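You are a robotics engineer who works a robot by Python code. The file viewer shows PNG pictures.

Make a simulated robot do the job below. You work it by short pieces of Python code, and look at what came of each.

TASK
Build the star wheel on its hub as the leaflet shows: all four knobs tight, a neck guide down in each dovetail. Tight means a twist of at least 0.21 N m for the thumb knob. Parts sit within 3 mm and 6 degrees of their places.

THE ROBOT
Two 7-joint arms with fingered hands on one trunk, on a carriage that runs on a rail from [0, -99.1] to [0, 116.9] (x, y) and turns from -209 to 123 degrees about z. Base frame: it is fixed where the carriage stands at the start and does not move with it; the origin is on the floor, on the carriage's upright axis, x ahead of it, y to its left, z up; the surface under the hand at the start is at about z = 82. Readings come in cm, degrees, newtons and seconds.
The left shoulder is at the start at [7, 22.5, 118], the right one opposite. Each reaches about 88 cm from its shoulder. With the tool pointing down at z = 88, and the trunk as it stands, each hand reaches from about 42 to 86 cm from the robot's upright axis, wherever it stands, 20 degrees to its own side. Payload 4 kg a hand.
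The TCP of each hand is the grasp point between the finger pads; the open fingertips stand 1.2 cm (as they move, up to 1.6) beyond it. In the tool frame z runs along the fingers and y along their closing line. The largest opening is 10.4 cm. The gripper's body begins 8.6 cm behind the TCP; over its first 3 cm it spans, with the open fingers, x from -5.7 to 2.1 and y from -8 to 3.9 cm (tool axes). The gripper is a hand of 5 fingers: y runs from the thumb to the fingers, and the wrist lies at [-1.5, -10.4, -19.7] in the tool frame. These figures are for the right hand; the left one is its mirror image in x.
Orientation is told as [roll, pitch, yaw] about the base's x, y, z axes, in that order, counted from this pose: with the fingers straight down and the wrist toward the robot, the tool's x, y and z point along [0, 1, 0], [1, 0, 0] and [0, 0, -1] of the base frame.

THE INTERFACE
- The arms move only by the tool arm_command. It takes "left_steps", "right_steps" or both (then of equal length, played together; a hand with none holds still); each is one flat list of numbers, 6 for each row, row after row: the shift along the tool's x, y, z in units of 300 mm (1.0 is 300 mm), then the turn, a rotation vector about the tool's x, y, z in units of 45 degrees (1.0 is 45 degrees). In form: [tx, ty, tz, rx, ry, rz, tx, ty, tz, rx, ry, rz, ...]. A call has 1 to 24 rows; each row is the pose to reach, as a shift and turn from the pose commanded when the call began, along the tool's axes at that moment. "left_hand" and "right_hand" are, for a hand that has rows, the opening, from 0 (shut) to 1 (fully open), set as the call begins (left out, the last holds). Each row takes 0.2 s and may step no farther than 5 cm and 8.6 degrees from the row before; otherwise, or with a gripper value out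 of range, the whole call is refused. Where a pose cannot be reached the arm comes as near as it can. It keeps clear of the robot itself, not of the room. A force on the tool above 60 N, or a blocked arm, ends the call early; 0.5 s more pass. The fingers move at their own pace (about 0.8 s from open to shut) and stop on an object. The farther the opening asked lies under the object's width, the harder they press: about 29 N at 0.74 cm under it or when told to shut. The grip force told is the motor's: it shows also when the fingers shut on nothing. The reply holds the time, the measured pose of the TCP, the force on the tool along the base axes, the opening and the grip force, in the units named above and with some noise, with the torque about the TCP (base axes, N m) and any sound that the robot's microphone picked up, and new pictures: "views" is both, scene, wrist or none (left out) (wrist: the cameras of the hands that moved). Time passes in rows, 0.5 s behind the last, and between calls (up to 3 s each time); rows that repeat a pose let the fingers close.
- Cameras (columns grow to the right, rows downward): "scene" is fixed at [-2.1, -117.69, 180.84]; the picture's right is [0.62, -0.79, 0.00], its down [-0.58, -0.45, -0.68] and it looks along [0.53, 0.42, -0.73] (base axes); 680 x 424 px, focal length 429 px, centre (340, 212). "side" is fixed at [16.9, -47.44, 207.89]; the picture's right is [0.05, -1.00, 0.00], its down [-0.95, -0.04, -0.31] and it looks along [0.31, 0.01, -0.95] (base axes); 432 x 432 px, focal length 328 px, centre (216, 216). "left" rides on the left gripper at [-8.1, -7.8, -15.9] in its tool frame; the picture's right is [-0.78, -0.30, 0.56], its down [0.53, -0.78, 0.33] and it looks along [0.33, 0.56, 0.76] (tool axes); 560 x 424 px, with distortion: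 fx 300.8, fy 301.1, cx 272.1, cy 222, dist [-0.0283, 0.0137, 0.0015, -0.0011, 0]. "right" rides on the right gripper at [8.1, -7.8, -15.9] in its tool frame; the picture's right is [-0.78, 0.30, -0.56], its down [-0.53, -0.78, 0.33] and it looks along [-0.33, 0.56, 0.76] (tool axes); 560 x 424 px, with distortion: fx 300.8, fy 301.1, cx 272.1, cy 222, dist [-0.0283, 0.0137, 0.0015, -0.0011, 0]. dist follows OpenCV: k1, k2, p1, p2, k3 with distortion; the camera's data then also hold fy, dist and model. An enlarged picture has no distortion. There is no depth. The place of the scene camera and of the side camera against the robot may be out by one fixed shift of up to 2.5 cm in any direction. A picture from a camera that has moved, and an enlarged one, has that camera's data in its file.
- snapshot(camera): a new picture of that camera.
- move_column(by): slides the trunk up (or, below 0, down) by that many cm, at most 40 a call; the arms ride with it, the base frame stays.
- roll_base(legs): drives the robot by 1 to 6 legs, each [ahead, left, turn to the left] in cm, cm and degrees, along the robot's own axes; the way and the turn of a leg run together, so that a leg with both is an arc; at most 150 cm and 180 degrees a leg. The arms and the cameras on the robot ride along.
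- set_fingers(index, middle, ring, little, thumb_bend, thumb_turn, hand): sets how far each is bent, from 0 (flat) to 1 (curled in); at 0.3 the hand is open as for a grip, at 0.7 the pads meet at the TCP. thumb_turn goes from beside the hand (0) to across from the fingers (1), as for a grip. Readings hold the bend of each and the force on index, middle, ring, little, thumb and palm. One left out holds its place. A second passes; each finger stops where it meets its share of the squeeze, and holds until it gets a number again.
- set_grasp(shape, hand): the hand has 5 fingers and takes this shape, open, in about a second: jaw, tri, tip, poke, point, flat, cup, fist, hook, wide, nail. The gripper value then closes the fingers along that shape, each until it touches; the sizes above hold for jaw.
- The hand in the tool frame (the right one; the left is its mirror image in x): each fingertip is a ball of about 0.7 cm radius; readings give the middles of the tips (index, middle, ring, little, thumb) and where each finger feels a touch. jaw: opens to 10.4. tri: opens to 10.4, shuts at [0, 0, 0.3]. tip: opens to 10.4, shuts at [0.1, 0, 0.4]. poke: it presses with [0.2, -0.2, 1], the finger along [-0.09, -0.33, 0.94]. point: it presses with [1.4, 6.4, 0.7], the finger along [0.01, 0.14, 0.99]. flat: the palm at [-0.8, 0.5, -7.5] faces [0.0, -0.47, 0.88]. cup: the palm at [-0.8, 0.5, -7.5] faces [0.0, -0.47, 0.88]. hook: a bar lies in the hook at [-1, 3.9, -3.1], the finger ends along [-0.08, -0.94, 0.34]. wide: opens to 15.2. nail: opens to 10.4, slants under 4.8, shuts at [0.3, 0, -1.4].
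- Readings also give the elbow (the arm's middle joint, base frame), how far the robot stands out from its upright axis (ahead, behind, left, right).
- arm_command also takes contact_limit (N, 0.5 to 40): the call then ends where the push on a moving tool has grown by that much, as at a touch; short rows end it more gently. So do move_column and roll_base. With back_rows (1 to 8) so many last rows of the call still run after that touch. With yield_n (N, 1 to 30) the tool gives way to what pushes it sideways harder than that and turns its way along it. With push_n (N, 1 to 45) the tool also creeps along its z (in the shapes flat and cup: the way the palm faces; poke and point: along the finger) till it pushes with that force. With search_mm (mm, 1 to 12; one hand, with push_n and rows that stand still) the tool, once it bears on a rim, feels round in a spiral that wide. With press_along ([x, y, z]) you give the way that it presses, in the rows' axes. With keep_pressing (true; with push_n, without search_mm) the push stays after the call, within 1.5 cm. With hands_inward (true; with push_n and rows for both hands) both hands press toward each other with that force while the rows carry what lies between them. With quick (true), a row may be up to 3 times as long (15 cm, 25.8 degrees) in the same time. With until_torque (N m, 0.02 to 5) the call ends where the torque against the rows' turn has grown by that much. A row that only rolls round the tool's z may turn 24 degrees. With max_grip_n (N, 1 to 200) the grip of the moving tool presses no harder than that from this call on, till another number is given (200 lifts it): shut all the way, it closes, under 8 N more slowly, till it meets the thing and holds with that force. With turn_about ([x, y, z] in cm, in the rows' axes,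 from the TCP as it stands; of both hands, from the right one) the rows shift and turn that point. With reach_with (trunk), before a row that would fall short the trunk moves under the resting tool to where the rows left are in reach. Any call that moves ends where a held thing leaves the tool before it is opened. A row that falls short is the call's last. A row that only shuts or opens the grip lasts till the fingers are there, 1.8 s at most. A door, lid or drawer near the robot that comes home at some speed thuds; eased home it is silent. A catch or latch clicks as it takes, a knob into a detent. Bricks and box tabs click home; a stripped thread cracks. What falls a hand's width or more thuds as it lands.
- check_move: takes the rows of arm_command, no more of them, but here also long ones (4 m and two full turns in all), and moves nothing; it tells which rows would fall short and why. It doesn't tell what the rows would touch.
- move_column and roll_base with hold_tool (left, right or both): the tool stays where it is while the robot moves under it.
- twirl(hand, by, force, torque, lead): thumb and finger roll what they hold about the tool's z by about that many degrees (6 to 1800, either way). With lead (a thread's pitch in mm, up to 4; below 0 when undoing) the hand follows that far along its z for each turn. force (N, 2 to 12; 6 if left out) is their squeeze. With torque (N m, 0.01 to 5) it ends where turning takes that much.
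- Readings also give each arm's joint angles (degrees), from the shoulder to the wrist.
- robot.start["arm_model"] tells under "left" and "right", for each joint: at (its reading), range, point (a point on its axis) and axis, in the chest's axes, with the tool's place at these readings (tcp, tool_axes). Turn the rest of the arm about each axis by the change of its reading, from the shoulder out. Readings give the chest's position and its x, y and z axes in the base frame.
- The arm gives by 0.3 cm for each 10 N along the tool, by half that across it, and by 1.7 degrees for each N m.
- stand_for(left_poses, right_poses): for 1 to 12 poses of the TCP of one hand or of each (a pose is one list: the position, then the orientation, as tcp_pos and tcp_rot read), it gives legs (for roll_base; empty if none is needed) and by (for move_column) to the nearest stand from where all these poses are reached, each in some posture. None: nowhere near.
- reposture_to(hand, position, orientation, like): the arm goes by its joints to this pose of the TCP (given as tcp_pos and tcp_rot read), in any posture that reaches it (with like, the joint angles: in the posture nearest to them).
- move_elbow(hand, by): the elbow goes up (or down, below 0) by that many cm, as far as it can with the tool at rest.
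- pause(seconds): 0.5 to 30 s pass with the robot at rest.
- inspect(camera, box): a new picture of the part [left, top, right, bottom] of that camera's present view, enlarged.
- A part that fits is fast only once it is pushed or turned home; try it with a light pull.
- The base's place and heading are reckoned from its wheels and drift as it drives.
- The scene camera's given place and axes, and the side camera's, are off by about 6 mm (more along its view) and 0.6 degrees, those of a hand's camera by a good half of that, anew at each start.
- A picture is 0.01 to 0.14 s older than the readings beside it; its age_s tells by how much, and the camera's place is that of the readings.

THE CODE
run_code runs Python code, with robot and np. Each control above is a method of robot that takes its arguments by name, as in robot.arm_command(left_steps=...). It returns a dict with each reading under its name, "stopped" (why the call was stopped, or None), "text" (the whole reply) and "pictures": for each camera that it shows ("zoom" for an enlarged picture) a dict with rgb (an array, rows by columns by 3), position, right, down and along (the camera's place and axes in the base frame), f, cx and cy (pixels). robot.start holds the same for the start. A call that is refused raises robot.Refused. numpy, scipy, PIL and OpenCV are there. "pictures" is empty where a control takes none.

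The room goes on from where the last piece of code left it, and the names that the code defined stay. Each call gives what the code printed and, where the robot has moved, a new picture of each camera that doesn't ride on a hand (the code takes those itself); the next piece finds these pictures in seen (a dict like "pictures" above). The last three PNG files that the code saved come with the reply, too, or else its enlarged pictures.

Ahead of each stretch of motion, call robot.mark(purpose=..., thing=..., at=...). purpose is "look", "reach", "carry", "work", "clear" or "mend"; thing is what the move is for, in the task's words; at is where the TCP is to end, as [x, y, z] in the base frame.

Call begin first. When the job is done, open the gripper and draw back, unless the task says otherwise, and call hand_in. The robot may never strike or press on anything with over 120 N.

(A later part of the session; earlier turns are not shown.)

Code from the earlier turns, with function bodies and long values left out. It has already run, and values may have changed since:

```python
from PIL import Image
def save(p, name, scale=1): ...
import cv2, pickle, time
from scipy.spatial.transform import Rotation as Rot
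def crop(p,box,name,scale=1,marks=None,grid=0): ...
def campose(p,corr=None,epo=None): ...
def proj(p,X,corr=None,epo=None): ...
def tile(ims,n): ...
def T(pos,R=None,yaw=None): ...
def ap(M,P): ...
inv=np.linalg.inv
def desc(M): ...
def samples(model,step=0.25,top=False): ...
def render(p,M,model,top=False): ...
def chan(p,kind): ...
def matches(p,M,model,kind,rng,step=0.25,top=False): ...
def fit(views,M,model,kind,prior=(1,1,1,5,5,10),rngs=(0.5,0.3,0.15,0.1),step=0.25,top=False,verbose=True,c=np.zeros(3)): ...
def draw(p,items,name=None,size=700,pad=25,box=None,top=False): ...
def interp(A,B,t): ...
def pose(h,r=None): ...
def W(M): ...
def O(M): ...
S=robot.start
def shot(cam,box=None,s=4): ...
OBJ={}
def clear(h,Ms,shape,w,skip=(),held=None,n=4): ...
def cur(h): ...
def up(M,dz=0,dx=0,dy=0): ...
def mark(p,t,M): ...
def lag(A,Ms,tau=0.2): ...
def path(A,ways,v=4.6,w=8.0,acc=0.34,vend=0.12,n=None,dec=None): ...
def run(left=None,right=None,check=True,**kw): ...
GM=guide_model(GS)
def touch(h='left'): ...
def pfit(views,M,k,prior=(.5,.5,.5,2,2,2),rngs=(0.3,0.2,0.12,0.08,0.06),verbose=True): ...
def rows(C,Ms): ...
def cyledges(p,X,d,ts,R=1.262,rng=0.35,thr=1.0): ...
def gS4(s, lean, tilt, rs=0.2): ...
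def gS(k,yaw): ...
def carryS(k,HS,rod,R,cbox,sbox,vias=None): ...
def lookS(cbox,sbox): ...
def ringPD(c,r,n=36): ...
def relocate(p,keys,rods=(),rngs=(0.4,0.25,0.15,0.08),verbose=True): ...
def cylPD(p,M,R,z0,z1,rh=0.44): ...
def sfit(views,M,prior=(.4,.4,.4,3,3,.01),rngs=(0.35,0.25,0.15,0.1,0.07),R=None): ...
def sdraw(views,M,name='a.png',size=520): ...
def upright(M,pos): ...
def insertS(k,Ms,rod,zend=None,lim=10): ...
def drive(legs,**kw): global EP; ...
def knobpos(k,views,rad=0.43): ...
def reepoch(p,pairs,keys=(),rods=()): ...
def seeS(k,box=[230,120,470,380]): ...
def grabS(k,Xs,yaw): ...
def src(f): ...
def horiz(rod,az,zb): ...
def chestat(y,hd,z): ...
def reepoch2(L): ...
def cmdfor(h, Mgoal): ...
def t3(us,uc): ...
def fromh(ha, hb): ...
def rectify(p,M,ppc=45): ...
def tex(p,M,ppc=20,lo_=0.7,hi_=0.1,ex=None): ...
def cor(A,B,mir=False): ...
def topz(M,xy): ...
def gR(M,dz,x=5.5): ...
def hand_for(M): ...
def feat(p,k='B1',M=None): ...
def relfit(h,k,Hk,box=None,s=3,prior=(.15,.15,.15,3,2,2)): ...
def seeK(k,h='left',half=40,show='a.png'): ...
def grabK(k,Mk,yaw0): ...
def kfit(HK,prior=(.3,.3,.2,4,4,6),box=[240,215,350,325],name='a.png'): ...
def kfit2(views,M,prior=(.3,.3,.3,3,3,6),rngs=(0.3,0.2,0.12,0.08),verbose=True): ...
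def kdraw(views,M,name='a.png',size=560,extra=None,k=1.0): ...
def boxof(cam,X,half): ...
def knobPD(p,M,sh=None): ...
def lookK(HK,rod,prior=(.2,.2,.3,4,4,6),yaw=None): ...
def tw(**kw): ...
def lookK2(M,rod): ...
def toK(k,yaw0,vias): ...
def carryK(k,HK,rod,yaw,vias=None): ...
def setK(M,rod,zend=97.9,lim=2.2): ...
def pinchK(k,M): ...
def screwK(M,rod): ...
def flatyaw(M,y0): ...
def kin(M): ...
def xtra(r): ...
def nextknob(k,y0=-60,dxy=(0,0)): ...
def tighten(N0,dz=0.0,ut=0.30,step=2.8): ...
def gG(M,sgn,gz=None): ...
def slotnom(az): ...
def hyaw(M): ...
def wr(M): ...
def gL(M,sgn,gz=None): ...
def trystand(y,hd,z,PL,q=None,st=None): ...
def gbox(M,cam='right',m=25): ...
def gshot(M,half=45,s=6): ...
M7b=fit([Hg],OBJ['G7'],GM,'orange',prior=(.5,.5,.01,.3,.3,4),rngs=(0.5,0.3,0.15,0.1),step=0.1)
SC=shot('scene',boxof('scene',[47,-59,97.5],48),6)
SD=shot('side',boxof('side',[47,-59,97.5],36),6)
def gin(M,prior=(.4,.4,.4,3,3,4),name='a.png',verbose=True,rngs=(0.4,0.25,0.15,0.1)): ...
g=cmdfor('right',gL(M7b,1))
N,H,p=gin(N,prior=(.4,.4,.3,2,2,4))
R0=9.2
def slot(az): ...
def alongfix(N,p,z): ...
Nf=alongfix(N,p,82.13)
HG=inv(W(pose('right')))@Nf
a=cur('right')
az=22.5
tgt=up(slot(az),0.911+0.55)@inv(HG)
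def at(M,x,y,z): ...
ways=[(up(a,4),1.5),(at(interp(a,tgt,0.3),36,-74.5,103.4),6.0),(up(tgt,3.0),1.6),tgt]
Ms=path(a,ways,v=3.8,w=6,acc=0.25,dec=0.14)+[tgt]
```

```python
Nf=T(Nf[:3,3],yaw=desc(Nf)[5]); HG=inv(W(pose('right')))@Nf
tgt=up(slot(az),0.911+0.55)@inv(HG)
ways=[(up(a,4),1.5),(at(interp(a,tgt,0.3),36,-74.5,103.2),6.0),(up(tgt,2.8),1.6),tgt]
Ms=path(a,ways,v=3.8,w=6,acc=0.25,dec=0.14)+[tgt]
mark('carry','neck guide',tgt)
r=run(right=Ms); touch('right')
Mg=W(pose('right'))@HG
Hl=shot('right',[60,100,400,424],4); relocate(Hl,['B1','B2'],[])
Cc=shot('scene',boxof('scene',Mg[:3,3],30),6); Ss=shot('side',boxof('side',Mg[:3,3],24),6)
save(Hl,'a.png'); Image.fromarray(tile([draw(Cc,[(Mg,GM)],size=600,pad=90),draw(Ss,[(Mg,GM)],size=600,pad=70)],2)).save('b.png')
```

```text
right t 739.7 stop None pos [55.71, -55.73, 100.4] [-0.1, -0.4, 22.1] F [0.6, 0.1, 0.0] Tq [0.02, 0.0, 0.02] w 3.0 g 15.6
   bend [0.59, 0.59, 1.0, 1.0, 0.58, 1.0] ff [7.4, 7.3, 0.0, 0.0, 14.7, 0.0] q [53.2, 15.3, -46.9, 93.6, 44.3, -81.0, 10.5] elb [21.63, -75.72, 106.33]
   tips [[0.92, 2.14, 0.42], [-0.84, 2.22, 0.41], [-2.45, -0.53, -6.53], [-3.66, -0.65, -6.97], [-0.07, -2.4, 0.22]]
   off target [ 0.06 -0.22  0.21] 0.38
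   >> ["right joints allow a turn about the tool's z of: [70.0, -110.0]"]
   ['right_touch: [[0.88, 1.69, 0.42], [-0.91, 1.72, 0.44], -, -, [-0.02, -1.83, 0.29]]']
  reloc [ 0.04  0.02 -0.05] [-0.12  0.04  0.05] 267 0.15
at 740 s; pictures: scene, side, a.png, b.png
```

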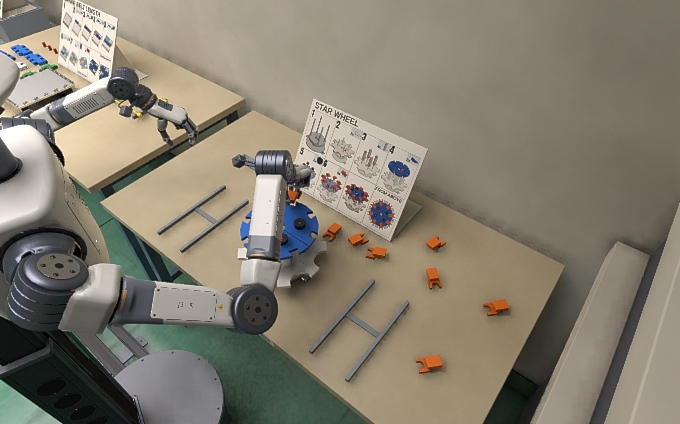

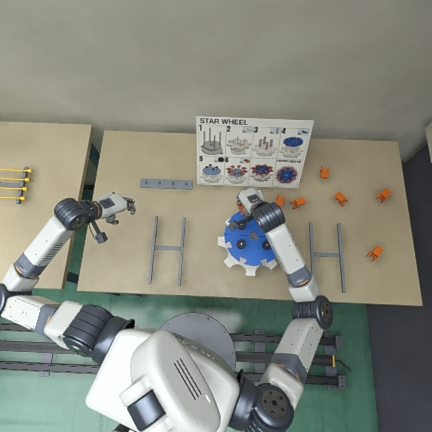

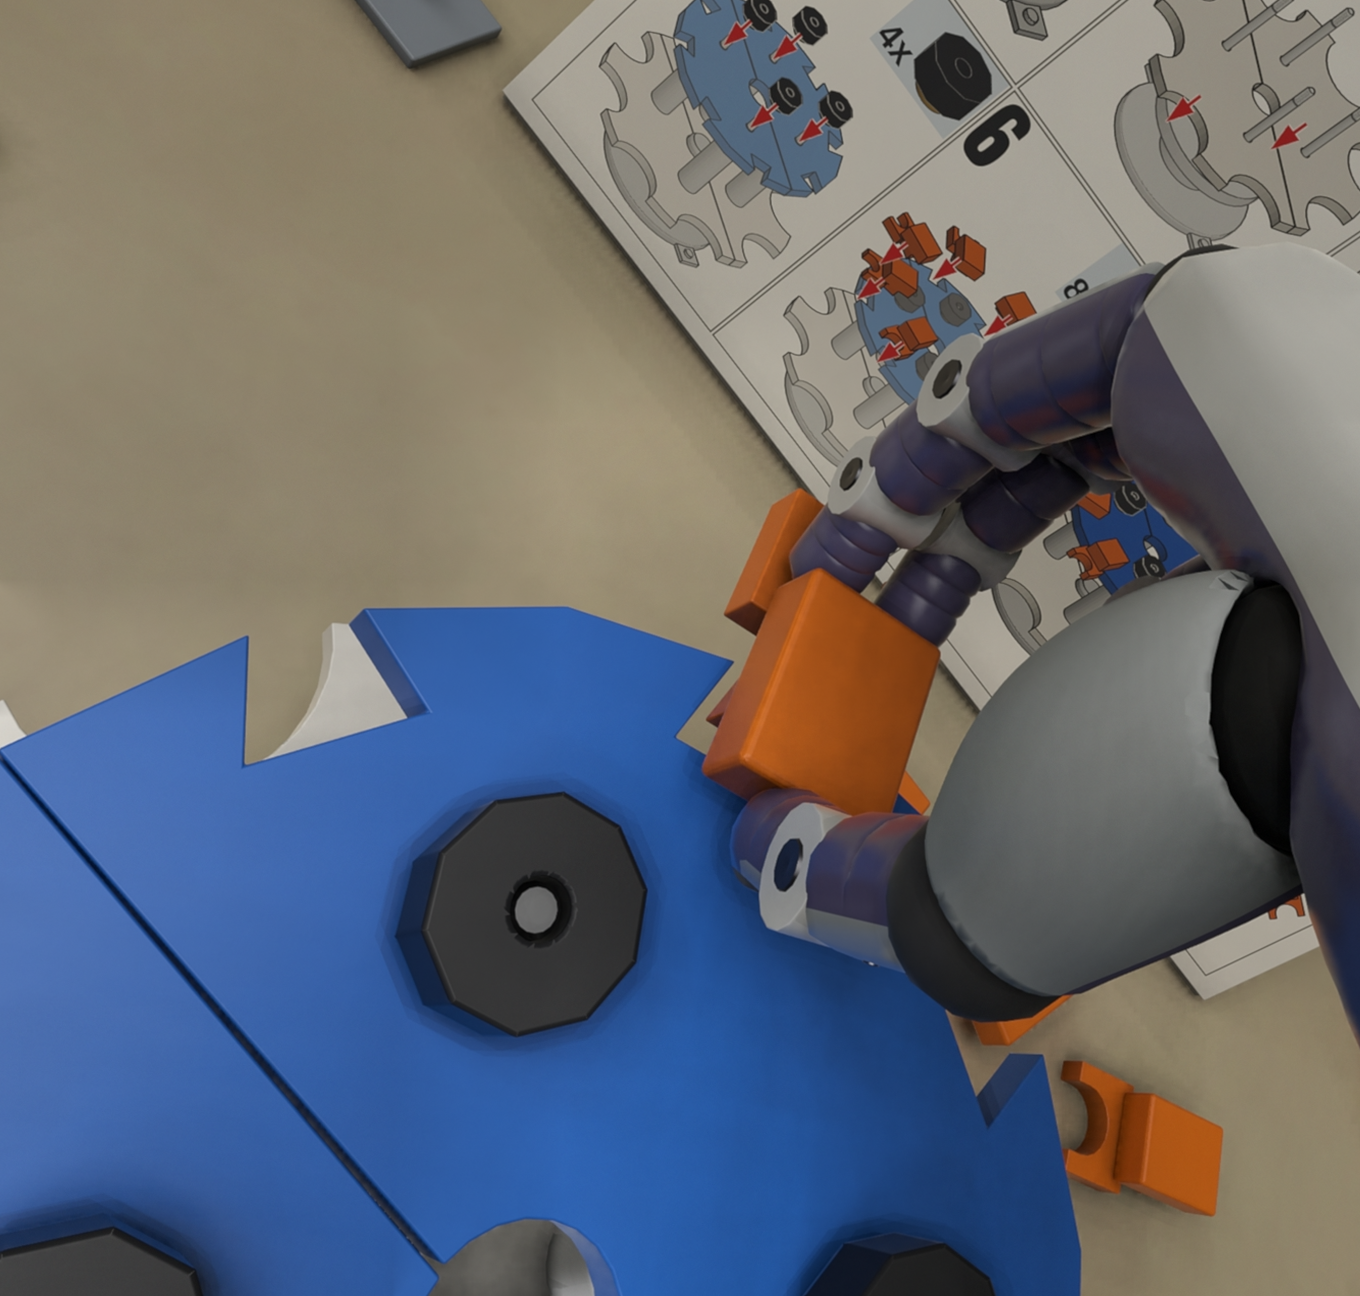

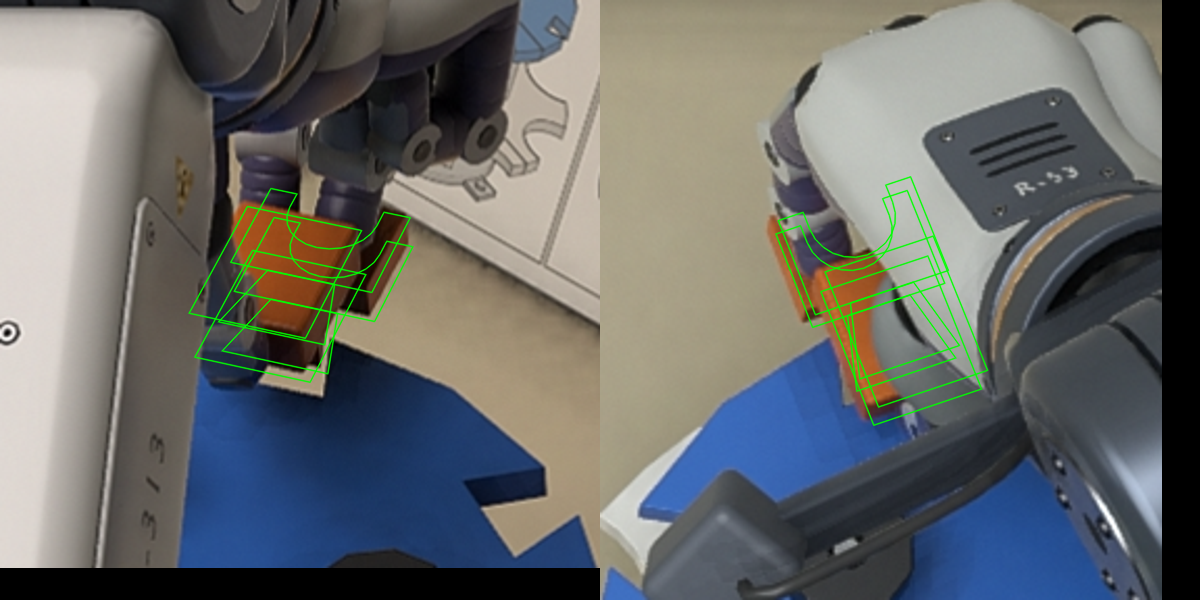

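```python
def rel(N,az):
    D=inv(slot(az))@N; print('  vs slot: radial %.3f lateral %.3f above seat %.3f  rpy'%tuple(D[:3,3]),desc(D)[3:]); return D
def gdraw(views,M,name='a.png',size=620,k=0.75,extra=None):
    ims=[]
    for p in views:
        P,_=samples(GM,0.25); u=proj(p,ap(M,P)); c=(u.max(0)+u.min(0))/2; hw=(u.max(0)-u.min(0)).max()*k
        ppc=p['f']/np.linalg.norm(campose(p)[1]-M[:3,3]); i,q,n=matches(p,M,GM,'orange',max(2.5,0.1*ppc),0.1); P,_=samples(GM,0.1)
        box=[int(c[0]-hw),int(c[1]-hw),int(c[0]+hw),int(c[1]+hw)]; s=size/(2*hw); a=crop(p,box,None,s).copy()
        for uv,col in ((proj(p,ap(M,P[i])),(0,255,0)),(q,(255,255,255)))+(((proj(p,extra),(255,0,0)),) if extra is not None else ()):
            for m in uv: cv2.circle(a,(int(((m[0]-box[0])*s-0.5)*8),int(((m[1]-box[1])*s-0.5)*8)),8,col,-1,cv2.LINE_AA,3)
        ims.append(a[:size,:size])
    Image.fromarray(tile(ims,len(ims))).save(name)
def slotpts(az):
    L=np.array([[10.35,-0.833],[8.593,-1.277],[8.593,1.277],[10.35,0.833]]); P=np.vstack([np.linspace(L[i],L[i+1],12) for i in range(3)]); return ap(slot(az),np.c_[P[:,0]-R0,P[:,1],np.full(len(P),0.911)])
N1=fit([Hl],Mg,GM,'orange',prior=(.3,.3,.3,1,1,2),rngs=(0.3,0.2,0.12,0.08),step=0.1); rel(N1,az)
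N3=fit([Hl,Cc,Ss],N1,GM,'orange',prior=(.3,.3,.3,1,1,2),rngs=(0.3,0.2,0.12,0.08),step=0.1); rel(N3,az)
for V in([Hl,Cc],[Hl,Ss]): rel(fit(V,N3,GM,'orange',prior=(.3,.3,.3,1,1,2),rngs=(0.12,0.08),step=0.1),az)
gdraw([Hl,Cc,Ss],N3,extra=slotpts(az)); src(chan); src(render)
```

```text
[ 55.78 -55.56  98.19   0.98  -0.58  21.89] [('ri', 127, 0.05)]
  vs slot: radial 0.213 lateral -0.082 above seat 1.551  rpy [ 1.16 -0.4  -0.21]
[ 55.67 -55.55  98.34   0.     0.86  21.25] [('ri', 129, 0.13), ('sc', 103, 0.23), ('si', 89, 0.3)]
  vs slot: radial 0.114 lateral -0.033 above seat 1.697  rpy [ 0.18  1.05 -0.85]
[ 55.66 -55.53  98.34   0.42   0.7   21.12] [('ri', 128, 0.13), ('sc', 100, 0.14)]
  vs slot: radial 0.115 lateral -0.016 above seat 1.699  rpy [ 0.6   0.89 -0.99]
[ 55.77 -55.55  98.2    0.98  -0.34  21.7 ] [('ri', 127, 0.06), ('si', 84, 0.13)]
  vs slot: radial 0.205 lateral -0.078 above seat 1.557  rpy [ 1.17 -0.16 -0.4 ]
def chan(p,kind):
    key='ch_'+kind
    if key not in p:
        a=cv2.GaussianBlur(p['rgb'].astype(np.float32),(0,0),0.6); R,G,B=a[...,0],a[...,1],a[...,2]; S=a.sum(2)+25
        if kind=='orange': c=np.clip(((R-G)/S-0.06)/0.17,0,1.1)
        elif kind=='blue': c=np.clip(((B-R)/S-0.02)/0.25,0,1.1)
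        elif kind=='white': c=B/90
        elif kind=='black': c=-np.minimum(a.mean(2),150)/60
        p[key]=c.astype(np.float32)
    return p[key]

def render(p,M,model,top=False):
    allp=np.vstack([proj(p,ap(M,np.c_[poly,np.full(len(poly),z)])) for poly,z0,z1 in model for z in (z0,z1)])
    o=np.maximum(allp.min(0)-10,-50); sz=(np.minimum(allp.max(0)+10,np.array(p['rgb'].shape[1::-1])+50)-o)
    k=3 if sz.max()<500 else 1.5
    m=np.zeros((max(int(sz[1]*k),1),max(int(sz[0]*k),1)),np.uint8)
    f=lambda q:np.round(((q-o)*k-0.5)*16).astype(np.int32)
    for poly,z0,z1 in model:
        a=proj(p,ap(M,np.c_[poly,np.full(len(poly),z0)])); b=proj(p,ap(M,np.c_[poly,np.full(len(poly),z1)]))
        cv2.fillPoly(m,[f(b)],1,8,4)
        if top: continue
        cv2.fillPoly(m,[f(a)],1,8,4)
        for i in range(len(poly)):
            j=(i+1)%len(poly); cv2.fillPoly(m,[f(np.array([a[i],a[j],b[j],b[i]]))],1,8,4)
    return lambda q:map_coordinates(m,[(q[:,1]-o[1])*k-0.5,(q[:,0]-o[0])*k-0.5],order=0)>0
at 740 s; pictures: a.png
```

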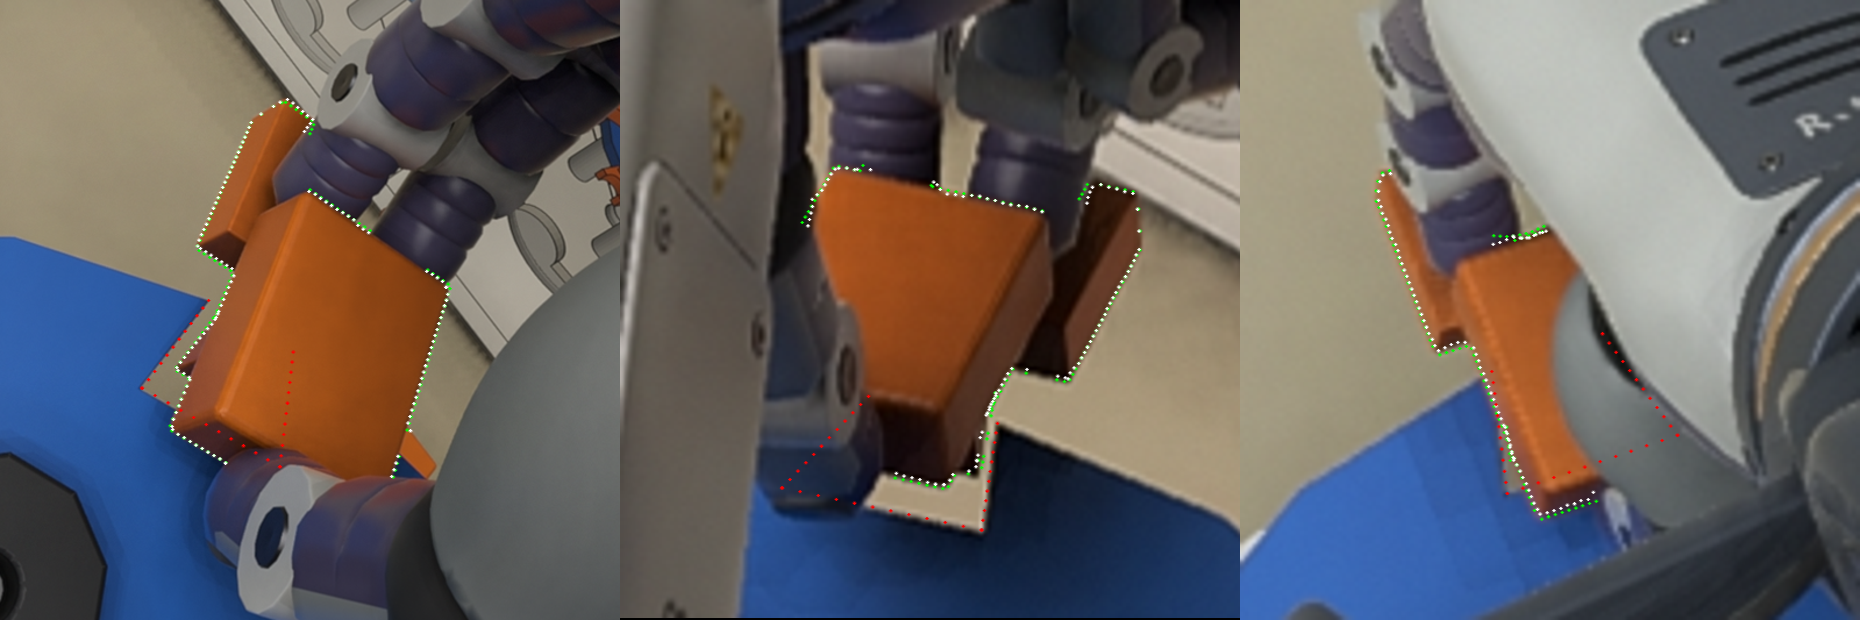

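```python
def camT(p): R,t=campose(p); return T(t,R)
def rayd(p,N): return np.linalg.norm(ap(N,[0.3,0,1.4])-campose(p)[1])
def setd(p,N,d):
    t=campose(p)[1]; c=ap(N,[0.3,0,1.4]); return T((c-t)*(d/np.linalg.norm(c-t)-1))@N
Nt=fit([p],Nf,GM,'orange',prior=(.3,.3,.3,.05,.05,2),rngs=(0.2,0.12,0.08),step=0.1); print('table free d',rayd(p,Nt),'z-fixed d',rayd(p,alongfix(Nt,p,82.13)), 'cam z',campose(p)[1][2], 'by reading',ap(W(pose('right',p['S'])),[8.1,-7.8,-15.9])[2],p['position'])
Nh=fit([Hl],Mg,GM,'orange',prior=(.3,.3,.3,.05,.05,2),rngs=(0.3,0.2,0.12,0.08),step=0.1); print('hover free d',rayd(Hl,Nh)); rel(Nh,az)
Nd=setd(Hl,Nh,rayd(p,alongfix(Nt,p,82.13))); rel(Nd,az)
N3=fit([Hl,Cc,Ss],Mg,GM,'orange',prior=(.3,.3,.3,.05,.05,2),rngs=(0.3,0.2,0.12,0.08),step=0.1); rel(N3,az); print(rayd(Hl,N3))
Hl2=shot('right',[130,190,330,390],6); relocate(Hl2,['B1','B2'],[])
Nh2=fit([Hl2],Nh,GM,'orange',prior=(.3,.3,.3,.05,.05,2),rngs=(0.2,0.12,0.08),step=0.1); print('hover free d',rayd(Hl2,Nh2)); rel(Nh2,az)
gdraw([Hl2],Nh2,size=1200,k=0.62,extra=slotpts(az))
```

```text
[ 33.6  -77.43  81.98   0.03  -0.02   2.66] [('ri', 132, 0.06)]
table free d 20.1904984969531 z-fixed d 20.007235564483363 cam z 99.86887301851044 by reading 100.10636222166727 [ 25.48 -69.84 100.05]
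[ 55.77 -55.56  98.23  -0.07  -0.32  21.89] [('ri', 128, 0.08)]
hover free d 20.285314846261894
  vs slot: radial 0.199 lateral -0.086 above seat 1.589  rpy [ 0.12 -0.14 -0.22]
  vs slot: radial 0.083 lateral 0.026 above seat 1.816  rpy [ 0.12 -0.14 -0.22]
[ 55.68 -55.54  98.33   0.26   0.61  21.26] [('ri', 128, 0.13), ('sc', 100, 0.24), ('si', 89, 0.3)]
  vs slot: radial 0.121 lateral -0.030 above seat 1.691  rpy [ 0.44  0.8  -0.85]
20.165904240142673
  reloc [-0.02  0.01 -0.01] [-0.13  0.06  0.05] 127 0.1
[ 55.75 -55.55  98.25  -0.03  -0.35  21.97] [('ri', 127, 0.08)]
hover free d 20.25398417442558
  vs slot: radial 0.188 lateral -0.066 above seat 1.610  rpy [ 0.15 -0.17 -0.14]
at 740 s; pictures: a.png
```

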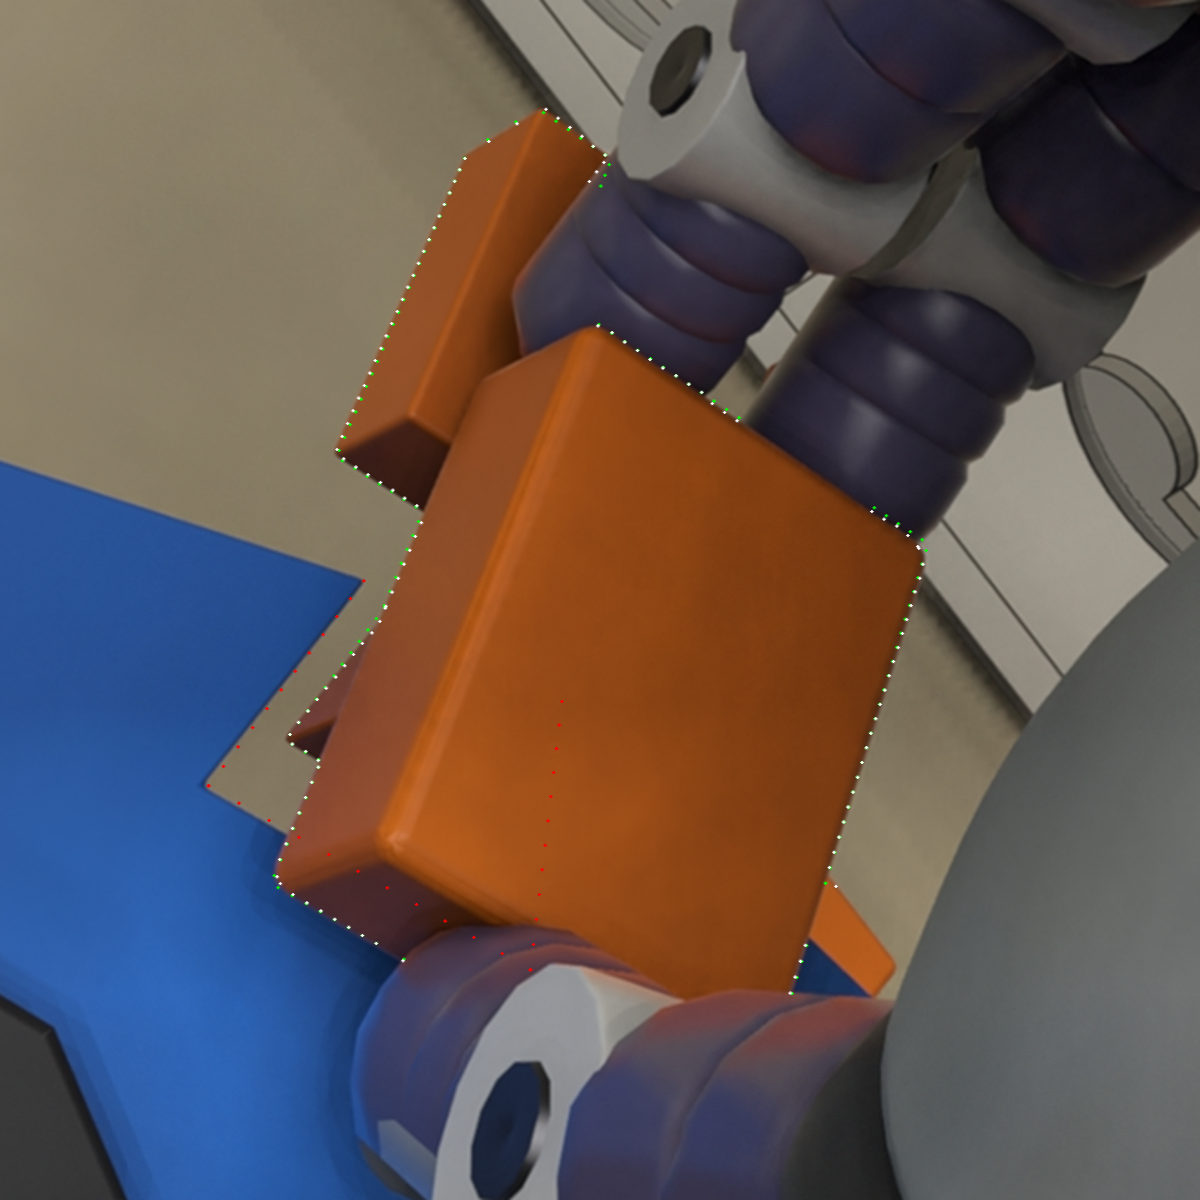

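```python
DG=20.12
def seeG(M,az,d=None,box=[130,190,330,390],show=False):
    p=shot('right',box,6); relocate(p,['B1','B2'],[])
    N=fit([p],M,GM,'orange',prior=(.3,.3,.3,.3,.3,2),rngs=(0.3,0.2,0.12,0.08),step=0.1); d0=rayd(p,N)
    if d: N=setd(p,N,d)
    print('  free d %.2f'%d0); D=rel(N,az)
    if show: gdraw([p],N,size=800,k=0.7,extra=slotpts(az))
    return N,D,p
def goalcmd(N,Mgoal,k=0.0,tilt=False):
    # relative move of the command by what takes the guide from N to Mgoal (yaw only unless tilt)
    a=cur('right'); dR=Mgoal[:3,:3]@N[:3,:3].T
    if not tilt: dR=Rot.from_rotvec([0,0,Rot.from_matrix(dR).as_rotvec()[2]]).as_matrix()
    tcp=W(pose('right'))[:3,3]; new=Mgoal[:3,3]+dR@(tcp-N[:3,3])
    return T(a[:3,3]+new-tcp+k*(tcp-a[:3,3]),dR@a[:3,:3])
Nd=setd(Hl2,Nh2,DG); rel(Nd,az)
a=cur('right'); g=goalcmd(Nd,up(slot(az),0.911+0.22),k=0.15)
mark('carry','neck guide',g)
r=run(right=[interp(a,g,0.6),g,g],check=False)
N,D,pp=seeG(up(slot(az),1.13),az,DG,show=True)
```

```text
vs slot: radial 0.132 lateral -0.011 above seat 1.719  rpy [ 0.15 -0.17 -0.14]
right t 740.7 stop None pos [55.82, -55.75, 99.7] [-0.1, -0.5, 22.1] F [0.0, -0.6, 0.2] Tq [-0.01, 0.03, -0.01] w 3.0 g 16.1
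   bend [0.59, 0.59, 1.0, 1.0, 0.58, 1.0] ff [7.4, 7.3, 0.1, 0.0, 14.7, 0.0] q [52.5, 15.5, -47.1, 93.6, 43.9, -80.3, 10.3] elb [21.35, -75.89, 105.85]
   tips [[0.92, 2.14, 0.42], [-0.84, 2.22, 0.41], [-2.45, -0.53, -6.53], [-3.66, -0.65, -6.97], [-0.07, -2.4, 0.22]]
   off target [ 0.26 -0.1   0.  ] 0.4
   >> ["right joints allow a turn about the tool's z of: [160.0, -110.0]"]
  reloc [-0.05  0.01 -0.01] [-0.05  0.08  0.09] 128 0.1
[ 55.72 -55.59  97.6    0.95  -0.61  22.02] [('ri', 120, 0.06)]
  free d 20.29
  vs slot: radial 0.076 lateral -0.018 above seat 1.102  rpy [ 1.14 -0.43 -0.09]
at 741 s; pictures: scene, side, a.png
```

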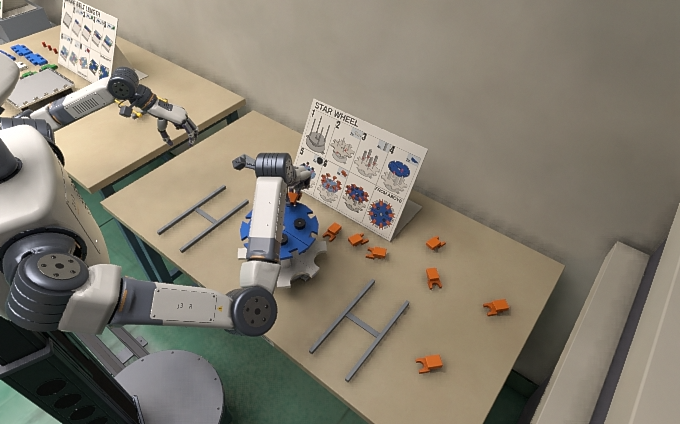

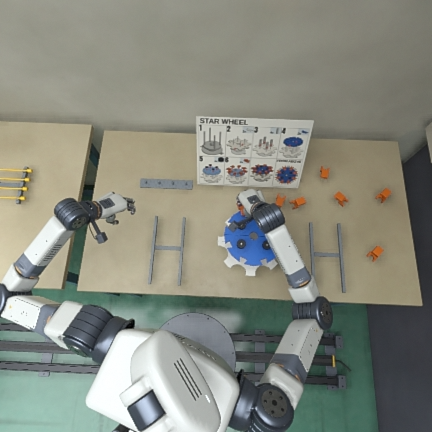

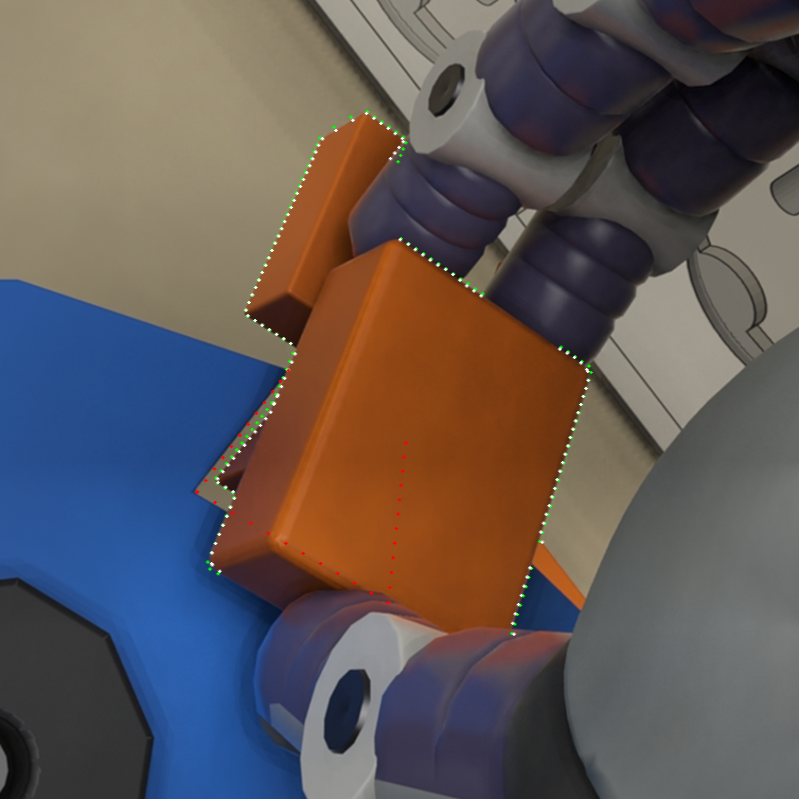

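```python
def sink(N,az,over=0.15,cl=3.0,gain=1.25):
    a=cur('right'); D=inv(slot(az))@N; h=D[2,3]
    g=goalcmd(N,up(slot(az),h)); g[:2,3]=a[:2,3]+(g[:2,3]-a[:2,3])*gain
    gap=h-0.911; zs=[0.0]+[z for z in np.arange(0.1,gap+0.2,0.1)]; z=zs[-1]
    while z<h+over-0.05: z=min(z+0.2,h+over); zs.append(z)
    Ms=[up(g,-z) for z in zs]+[up(g,-zs[-1])]
    mark('carry','neck guide',Ms[-1])
    r=run(right=Ms,contact_limit=cl,check=False); touch('right'); return r
r=sink(N,az)
N,D,pp=seeG(up(slot(az),0.5 if not r['stopped'] else 0.8),az,DG,show=True)
```

```text
right t 743.3 stop stopped in row 10 (right hand): the force on the tool changed by as much as was asked; the commanded pose now lies on the row's line, as far along as the tool got pos [55.47, -55.53, 98.71] [-0.1, -0.5, 22.7] F [-0.6, 0.4, 1.5] Tq [0.03, -0.04, 0.0] w 2.77 g 15.9
   bend [0.6, 0.6, 1.0, 1.0, 0.59, 1.0] ff [7.3, 7.5, 0.0, 0.0, 14.3, 0.0] q [51.4, 15.9, -47.4, 93.5, 43.7, -79.1, 9.6] elb [20.88, -75.91, 105.23]
   tips [[0.73, 1.98, 0.4], [-0.9, 1.95, 0.33], [-2.6, -0.38, -6.61], [-3.71, -0.47, -7.05], [-0.01, -2.04, 0.22]]
   off target [-0.09  0.17  0.27] 0.31
   >> ["right joints allow a turn about the tool's z of: [80.0, -110.0]", "stopped in row 10 (right hand): the force on the tool changed by as much as was asked; the commanded pose now lies on the row's line, as far along as the tool got"]
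   ['right_touch: [[0.78, 1.79, 0.37], [-0.68, 1.81, 0.57], -, -, [0.01, -1.75, 0.23]]']
  reloc [-0.61 -0.01  0.02] [0.02 0.28 0.06] 109 0.07
[ 55.85 -55.54  96.52  -0.32  -0.19  23.51] [('ri', 84, 0.04)]
  free d 20.37
  vs slot: radial 0.172 lateral 0.018 above seat 0.082  rpy [-0.13 -0.01  1.4 ]
at 743 s; pictures: scene, side, a.png
```

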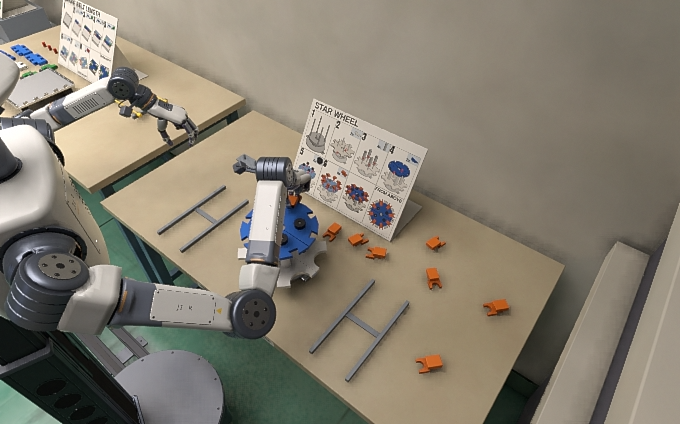

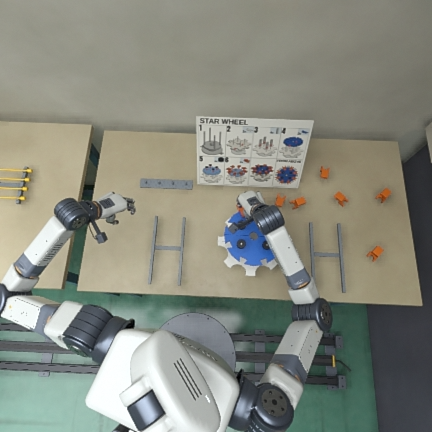

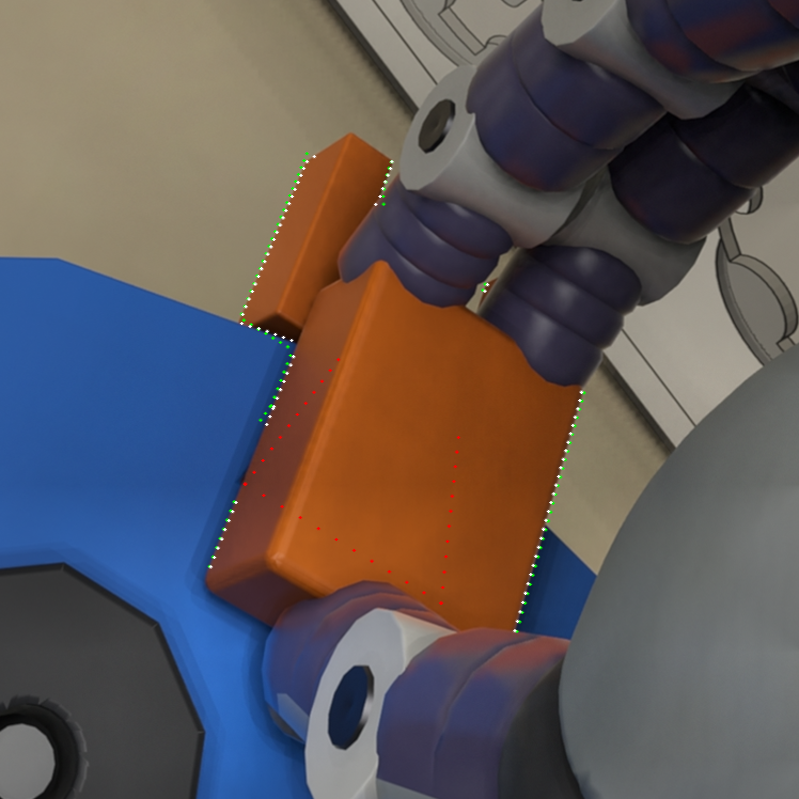

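```python
N,D,pp=seeG(slot(az),az,None,show=False)
Cc=shot('scene',boxof('scene',N[:3,3],30),6); Ss=shot('side',boxof('side',N[:3,3],24),6)
N3=fit([pp,Cc,Ss],N,GM,'orange',prior=(.3,.3,.3,1,1,2),rngs=(0.2,0.12,0.08),step=0.1); rel(N3,az); print(rayd(pp,N3))
gdraw([pp,Cc,Ss],N3,extra=slotpts(az))
```

```text
reloc [-0.63 -0.01  0.01] [0.02 0.28 0.06] 109 0.06
[ 55.6  -55.68  96.49  -1.33  -3.22  25.  ] [('ri', 97, 0.08)]
  free d 20.23
  vs slot: radial -0.009 lateral -0.127 above seat -0.145  rpy [-1.14 -3.05  2.88]
[ 55.51 -55.67  96.6   -1.34   1.53  22.81] [('ri', 92, 0.11), ('sc', 76, 0.23), ('si', 74, 0.44)]
  vs slot: radial -0.089 lateral -0.076 above seat -0.037  rpy [-1.15  1.71  0.71]
20.156167800803097
at 743 s; pictures: a.png
```

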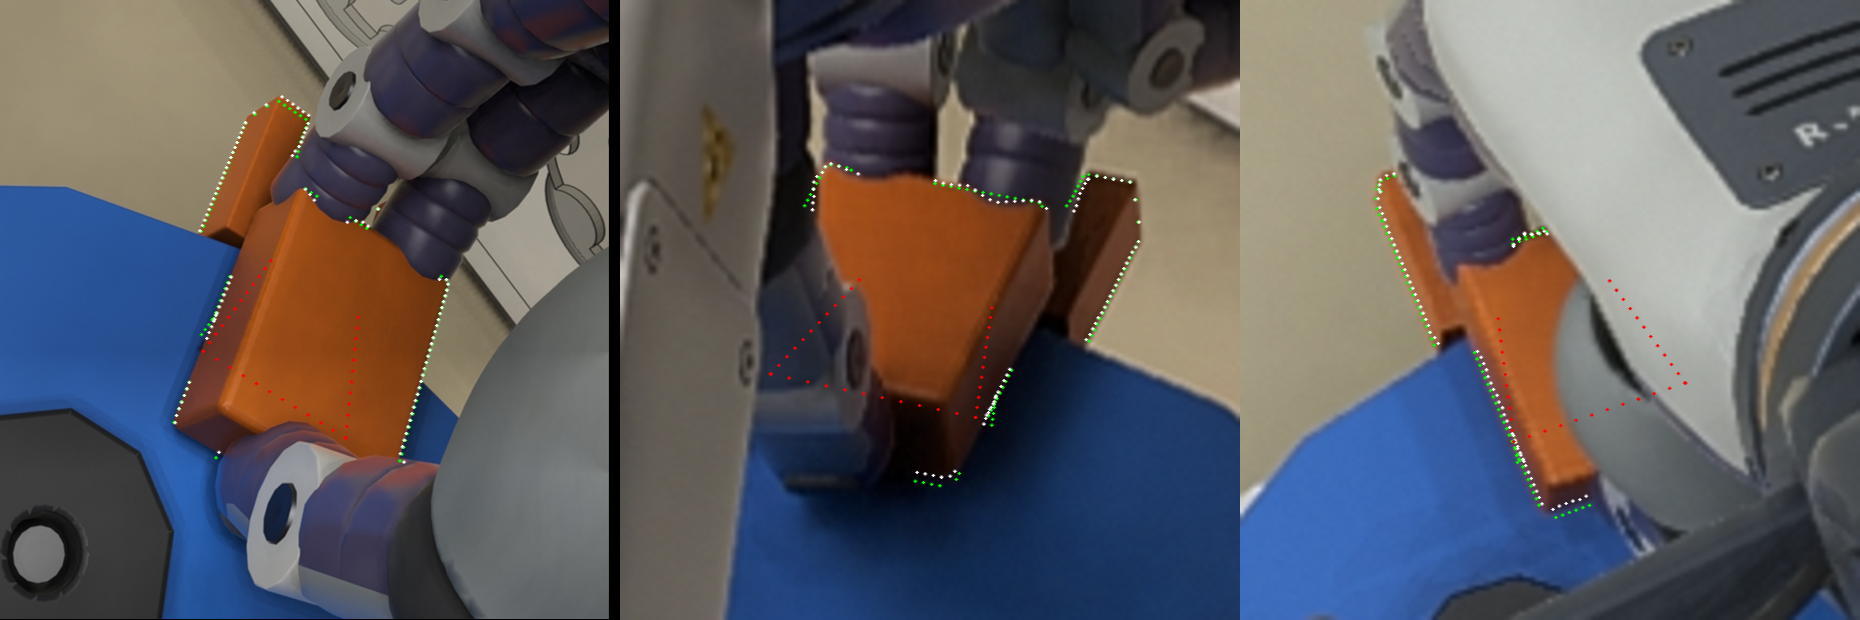

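```python
a=cur('right'); z0=S['right_tcp_pos'][2]; mark('work','neck guide',up(a,-0.2))
r=run(right=[up(a,-0.08),up(a,-0.16),up(a,-0.24),up(a,-0.24),up(a,-0.24)],contact_limit=7,check=False); touch('right')
p2=shot('right',[130,190,330,390],6); relocate(p2,['B1','B2'],[])
Image.fromarray(tile([crop(pp,[450,250,1100,900],None,1.2),crop(p2,[450,250,1100,900],None,1.2)],2)).save('a.png')
```

```text
right t 745.0 stop stopped in row 5 (right hand): the force on the tool changed by as much as was asked; the commanded pose now lies on the row's line, as far along as the tool got pos [55.57, -55.63, 98.66] [-0.1, -0.7, 22.7] F [0.6, -0.3, 1.8] Tq [0.01, 0.01, -0.01] w 2.56 g 16.0
   bend [0.61, 0.6, 1.0, 1.0, 0.6, 1.0] ff [7.2, 7.4, 0.0, 0.1, 14.3, 0.0] q [51.4, 15.7, -47.4, 93.3, 43.6, -78.8, 9.4] elb [21.44, -76.03, 105.32]
   tips [[0.88, 1.95, 0.43], [-0.91, 1.96, 0.42], [-2.54, -0.34, -6.44], [-3.85, -0.45, -6.98], [0.02, -2.0, 0.26]]
   off target [ 0.1  -0.1   0.19] 0.2
   >> ["right joints allow a turn about the tool's z of: [80.0, -110.0]", "stopped in row 5 (right hand): the force on the tool changed by as much as was asked; the commanded pose now lies on the row's line, as far along as the tool got"]
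   ['right_touch: [[0.91, 1.9, 0.38], [-0.67, 1.84, 0.74], -, -, [0.09, -1.79, 0.25]]']
  reloc [-0.62  0.   -0.01] [ 0.02  0.24 -0.12] 106 0.06
at 745 s; pictures: scene, side, a.png
```

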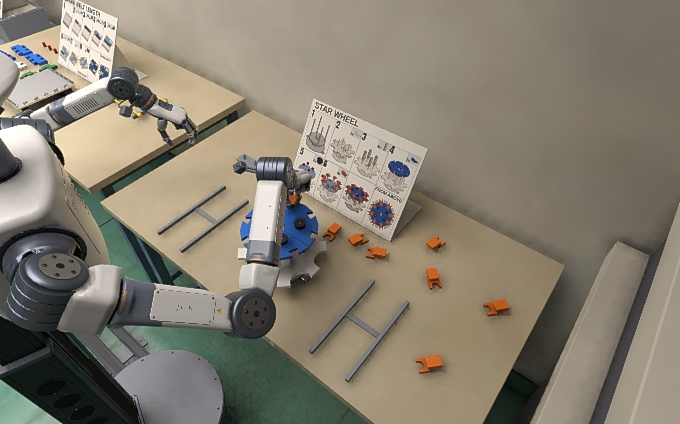

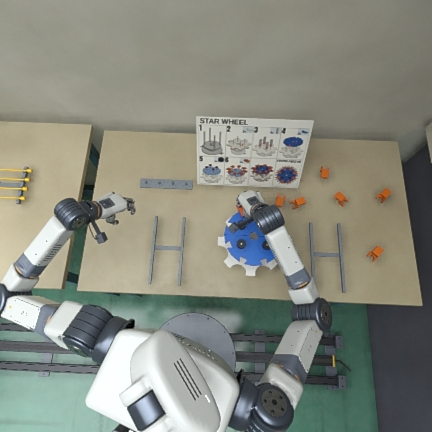

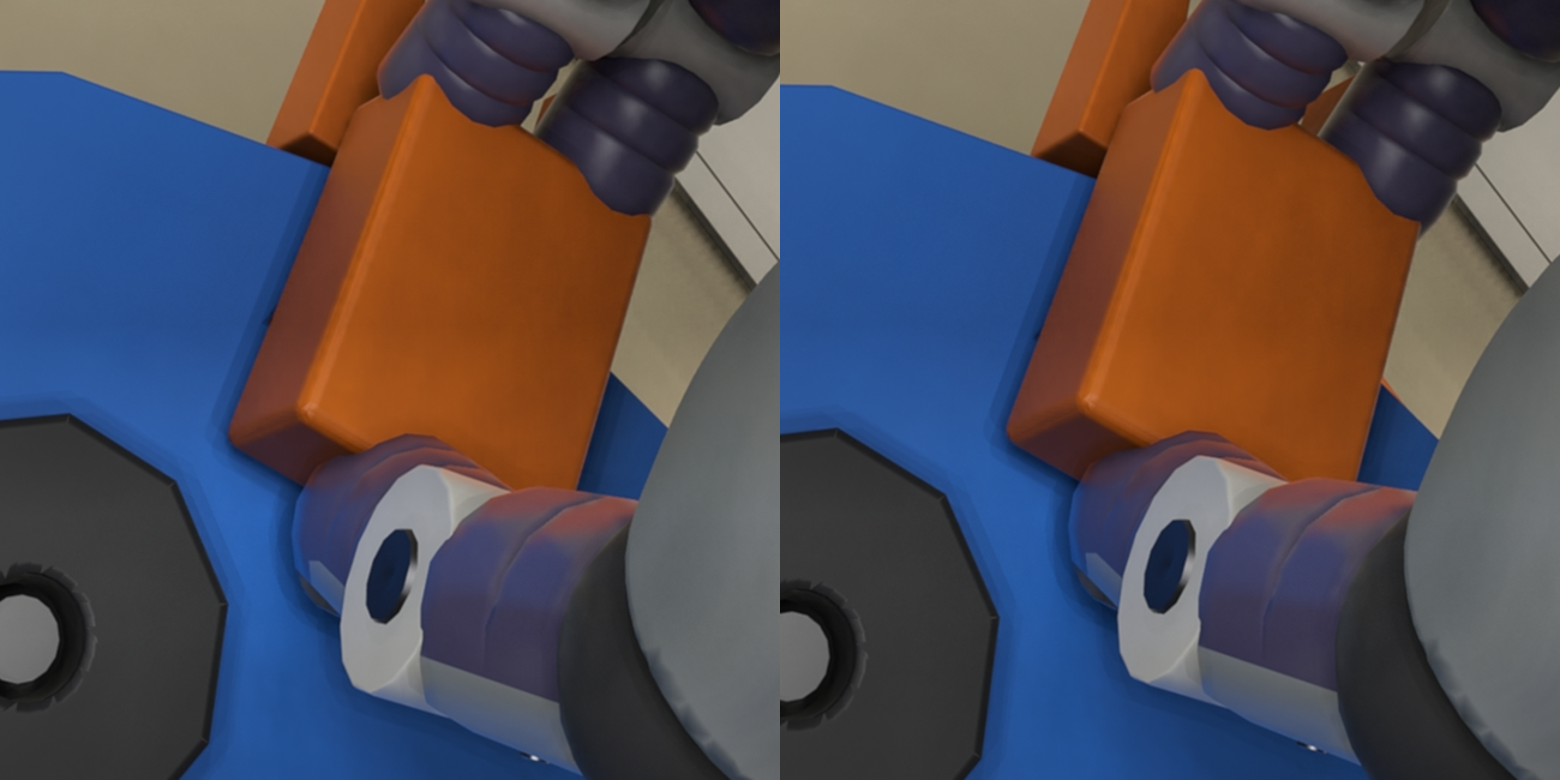

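```python
OBJ['G7']=slot(22.5)
a=cur('right'); g=up(a,5.5); mark('clear','neck guide',g)
r=run(right=[a,a]+path(a,[g],v=2.2,acc=0.3),rw=0.45)
def gmodel_seated(): return [GM[0],GM[1]]
GM2=gmodel_seated()
def checkG(az,hand=True,name='a.png'):
    M=slot(az); V=[]
    if hand:
        p=shot('right',boxof('right',ap(M,[0,0,1]),100),6); relocate(p,['B1','B2'],[]); V.append(p)
    V+=[shot('scene',boxof('scene',M[:3,3],30),6),shot('side',boxof('side',M[:3,3],24),6)]
    N=fit(V,M,GM2,'orange',prior=(.3,.3,.3,2,2,3),rngs=(0.25,0.15,0.1,0.08),step=0.1); rel(N,az)
    Image.fromarray(tile([draw(p,[(N,GM2)],size=620,pad=60) for p in V],3)).save(name); return N,V
N,V=checkG(22.5); print(rayd(V[0],N))
N1=fit(V[:1],N,GM2,'orange',prior=(.3,.3,.3,2,2,3),rngs=(0.15,0.1,0.08),step=0.1); rel(N1,22.5);
```

```text
right t 747.8 stop None pos [55.74, -55.92, 104.07] [-0.1, -0.7, 22.7] F [0.4, 0.6, 0.2] Tq [-0.01, 0.0, -0.01] w 4.66 g 0.0
   bend [0.52, 0.52, 0.95, 0.96, 0.51, 1.0] ff [0.0, 0.0, 0.1, 0.0, 0.0, 0.0] q [56.5, 14.9, -45.3, 94.5, 46.6, -84.8, 10.8] elb [22.89, -76.0, 107.8]
   tips [[0.91, 3.05, 0.41], [-0.94, 2.97, 0.4], [-2.5, -0.79, -5.51], [-3.64, -0.79, -6.21], [0.03, -3.25, 0.25]]
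   off target [ 0.17 -0.29 -0.09] 0.0
   >> ["right joints allow a turn about the tool's z of: [70.0, -110.0]"]
  reloc [-0.06  0.01  0.01] [0.08 0.02 0.02] 125 0.11
[ 55.66 -55.51  96.68  -0.31   1.1   22.19] [('ri', 163, 0.09), ('sc', 146, 0.24), ('si', 135, 0.3)]
  vs slot: radial 0.114 lateral 0.006 above seat 0.035  rpy [-0.12  1.28  0.09]
24.653077350277925
[ 55.71 -55.51  96.62  -0.16  -0.21  22.57] [('ri', 167, 0.06)]
  vs slot: radial 0.165 lateral -0.007 above seat -0.017  rpy [ 0.03 -0.03  0.46]
at 748 s; pictures: scene, side, a.png
```

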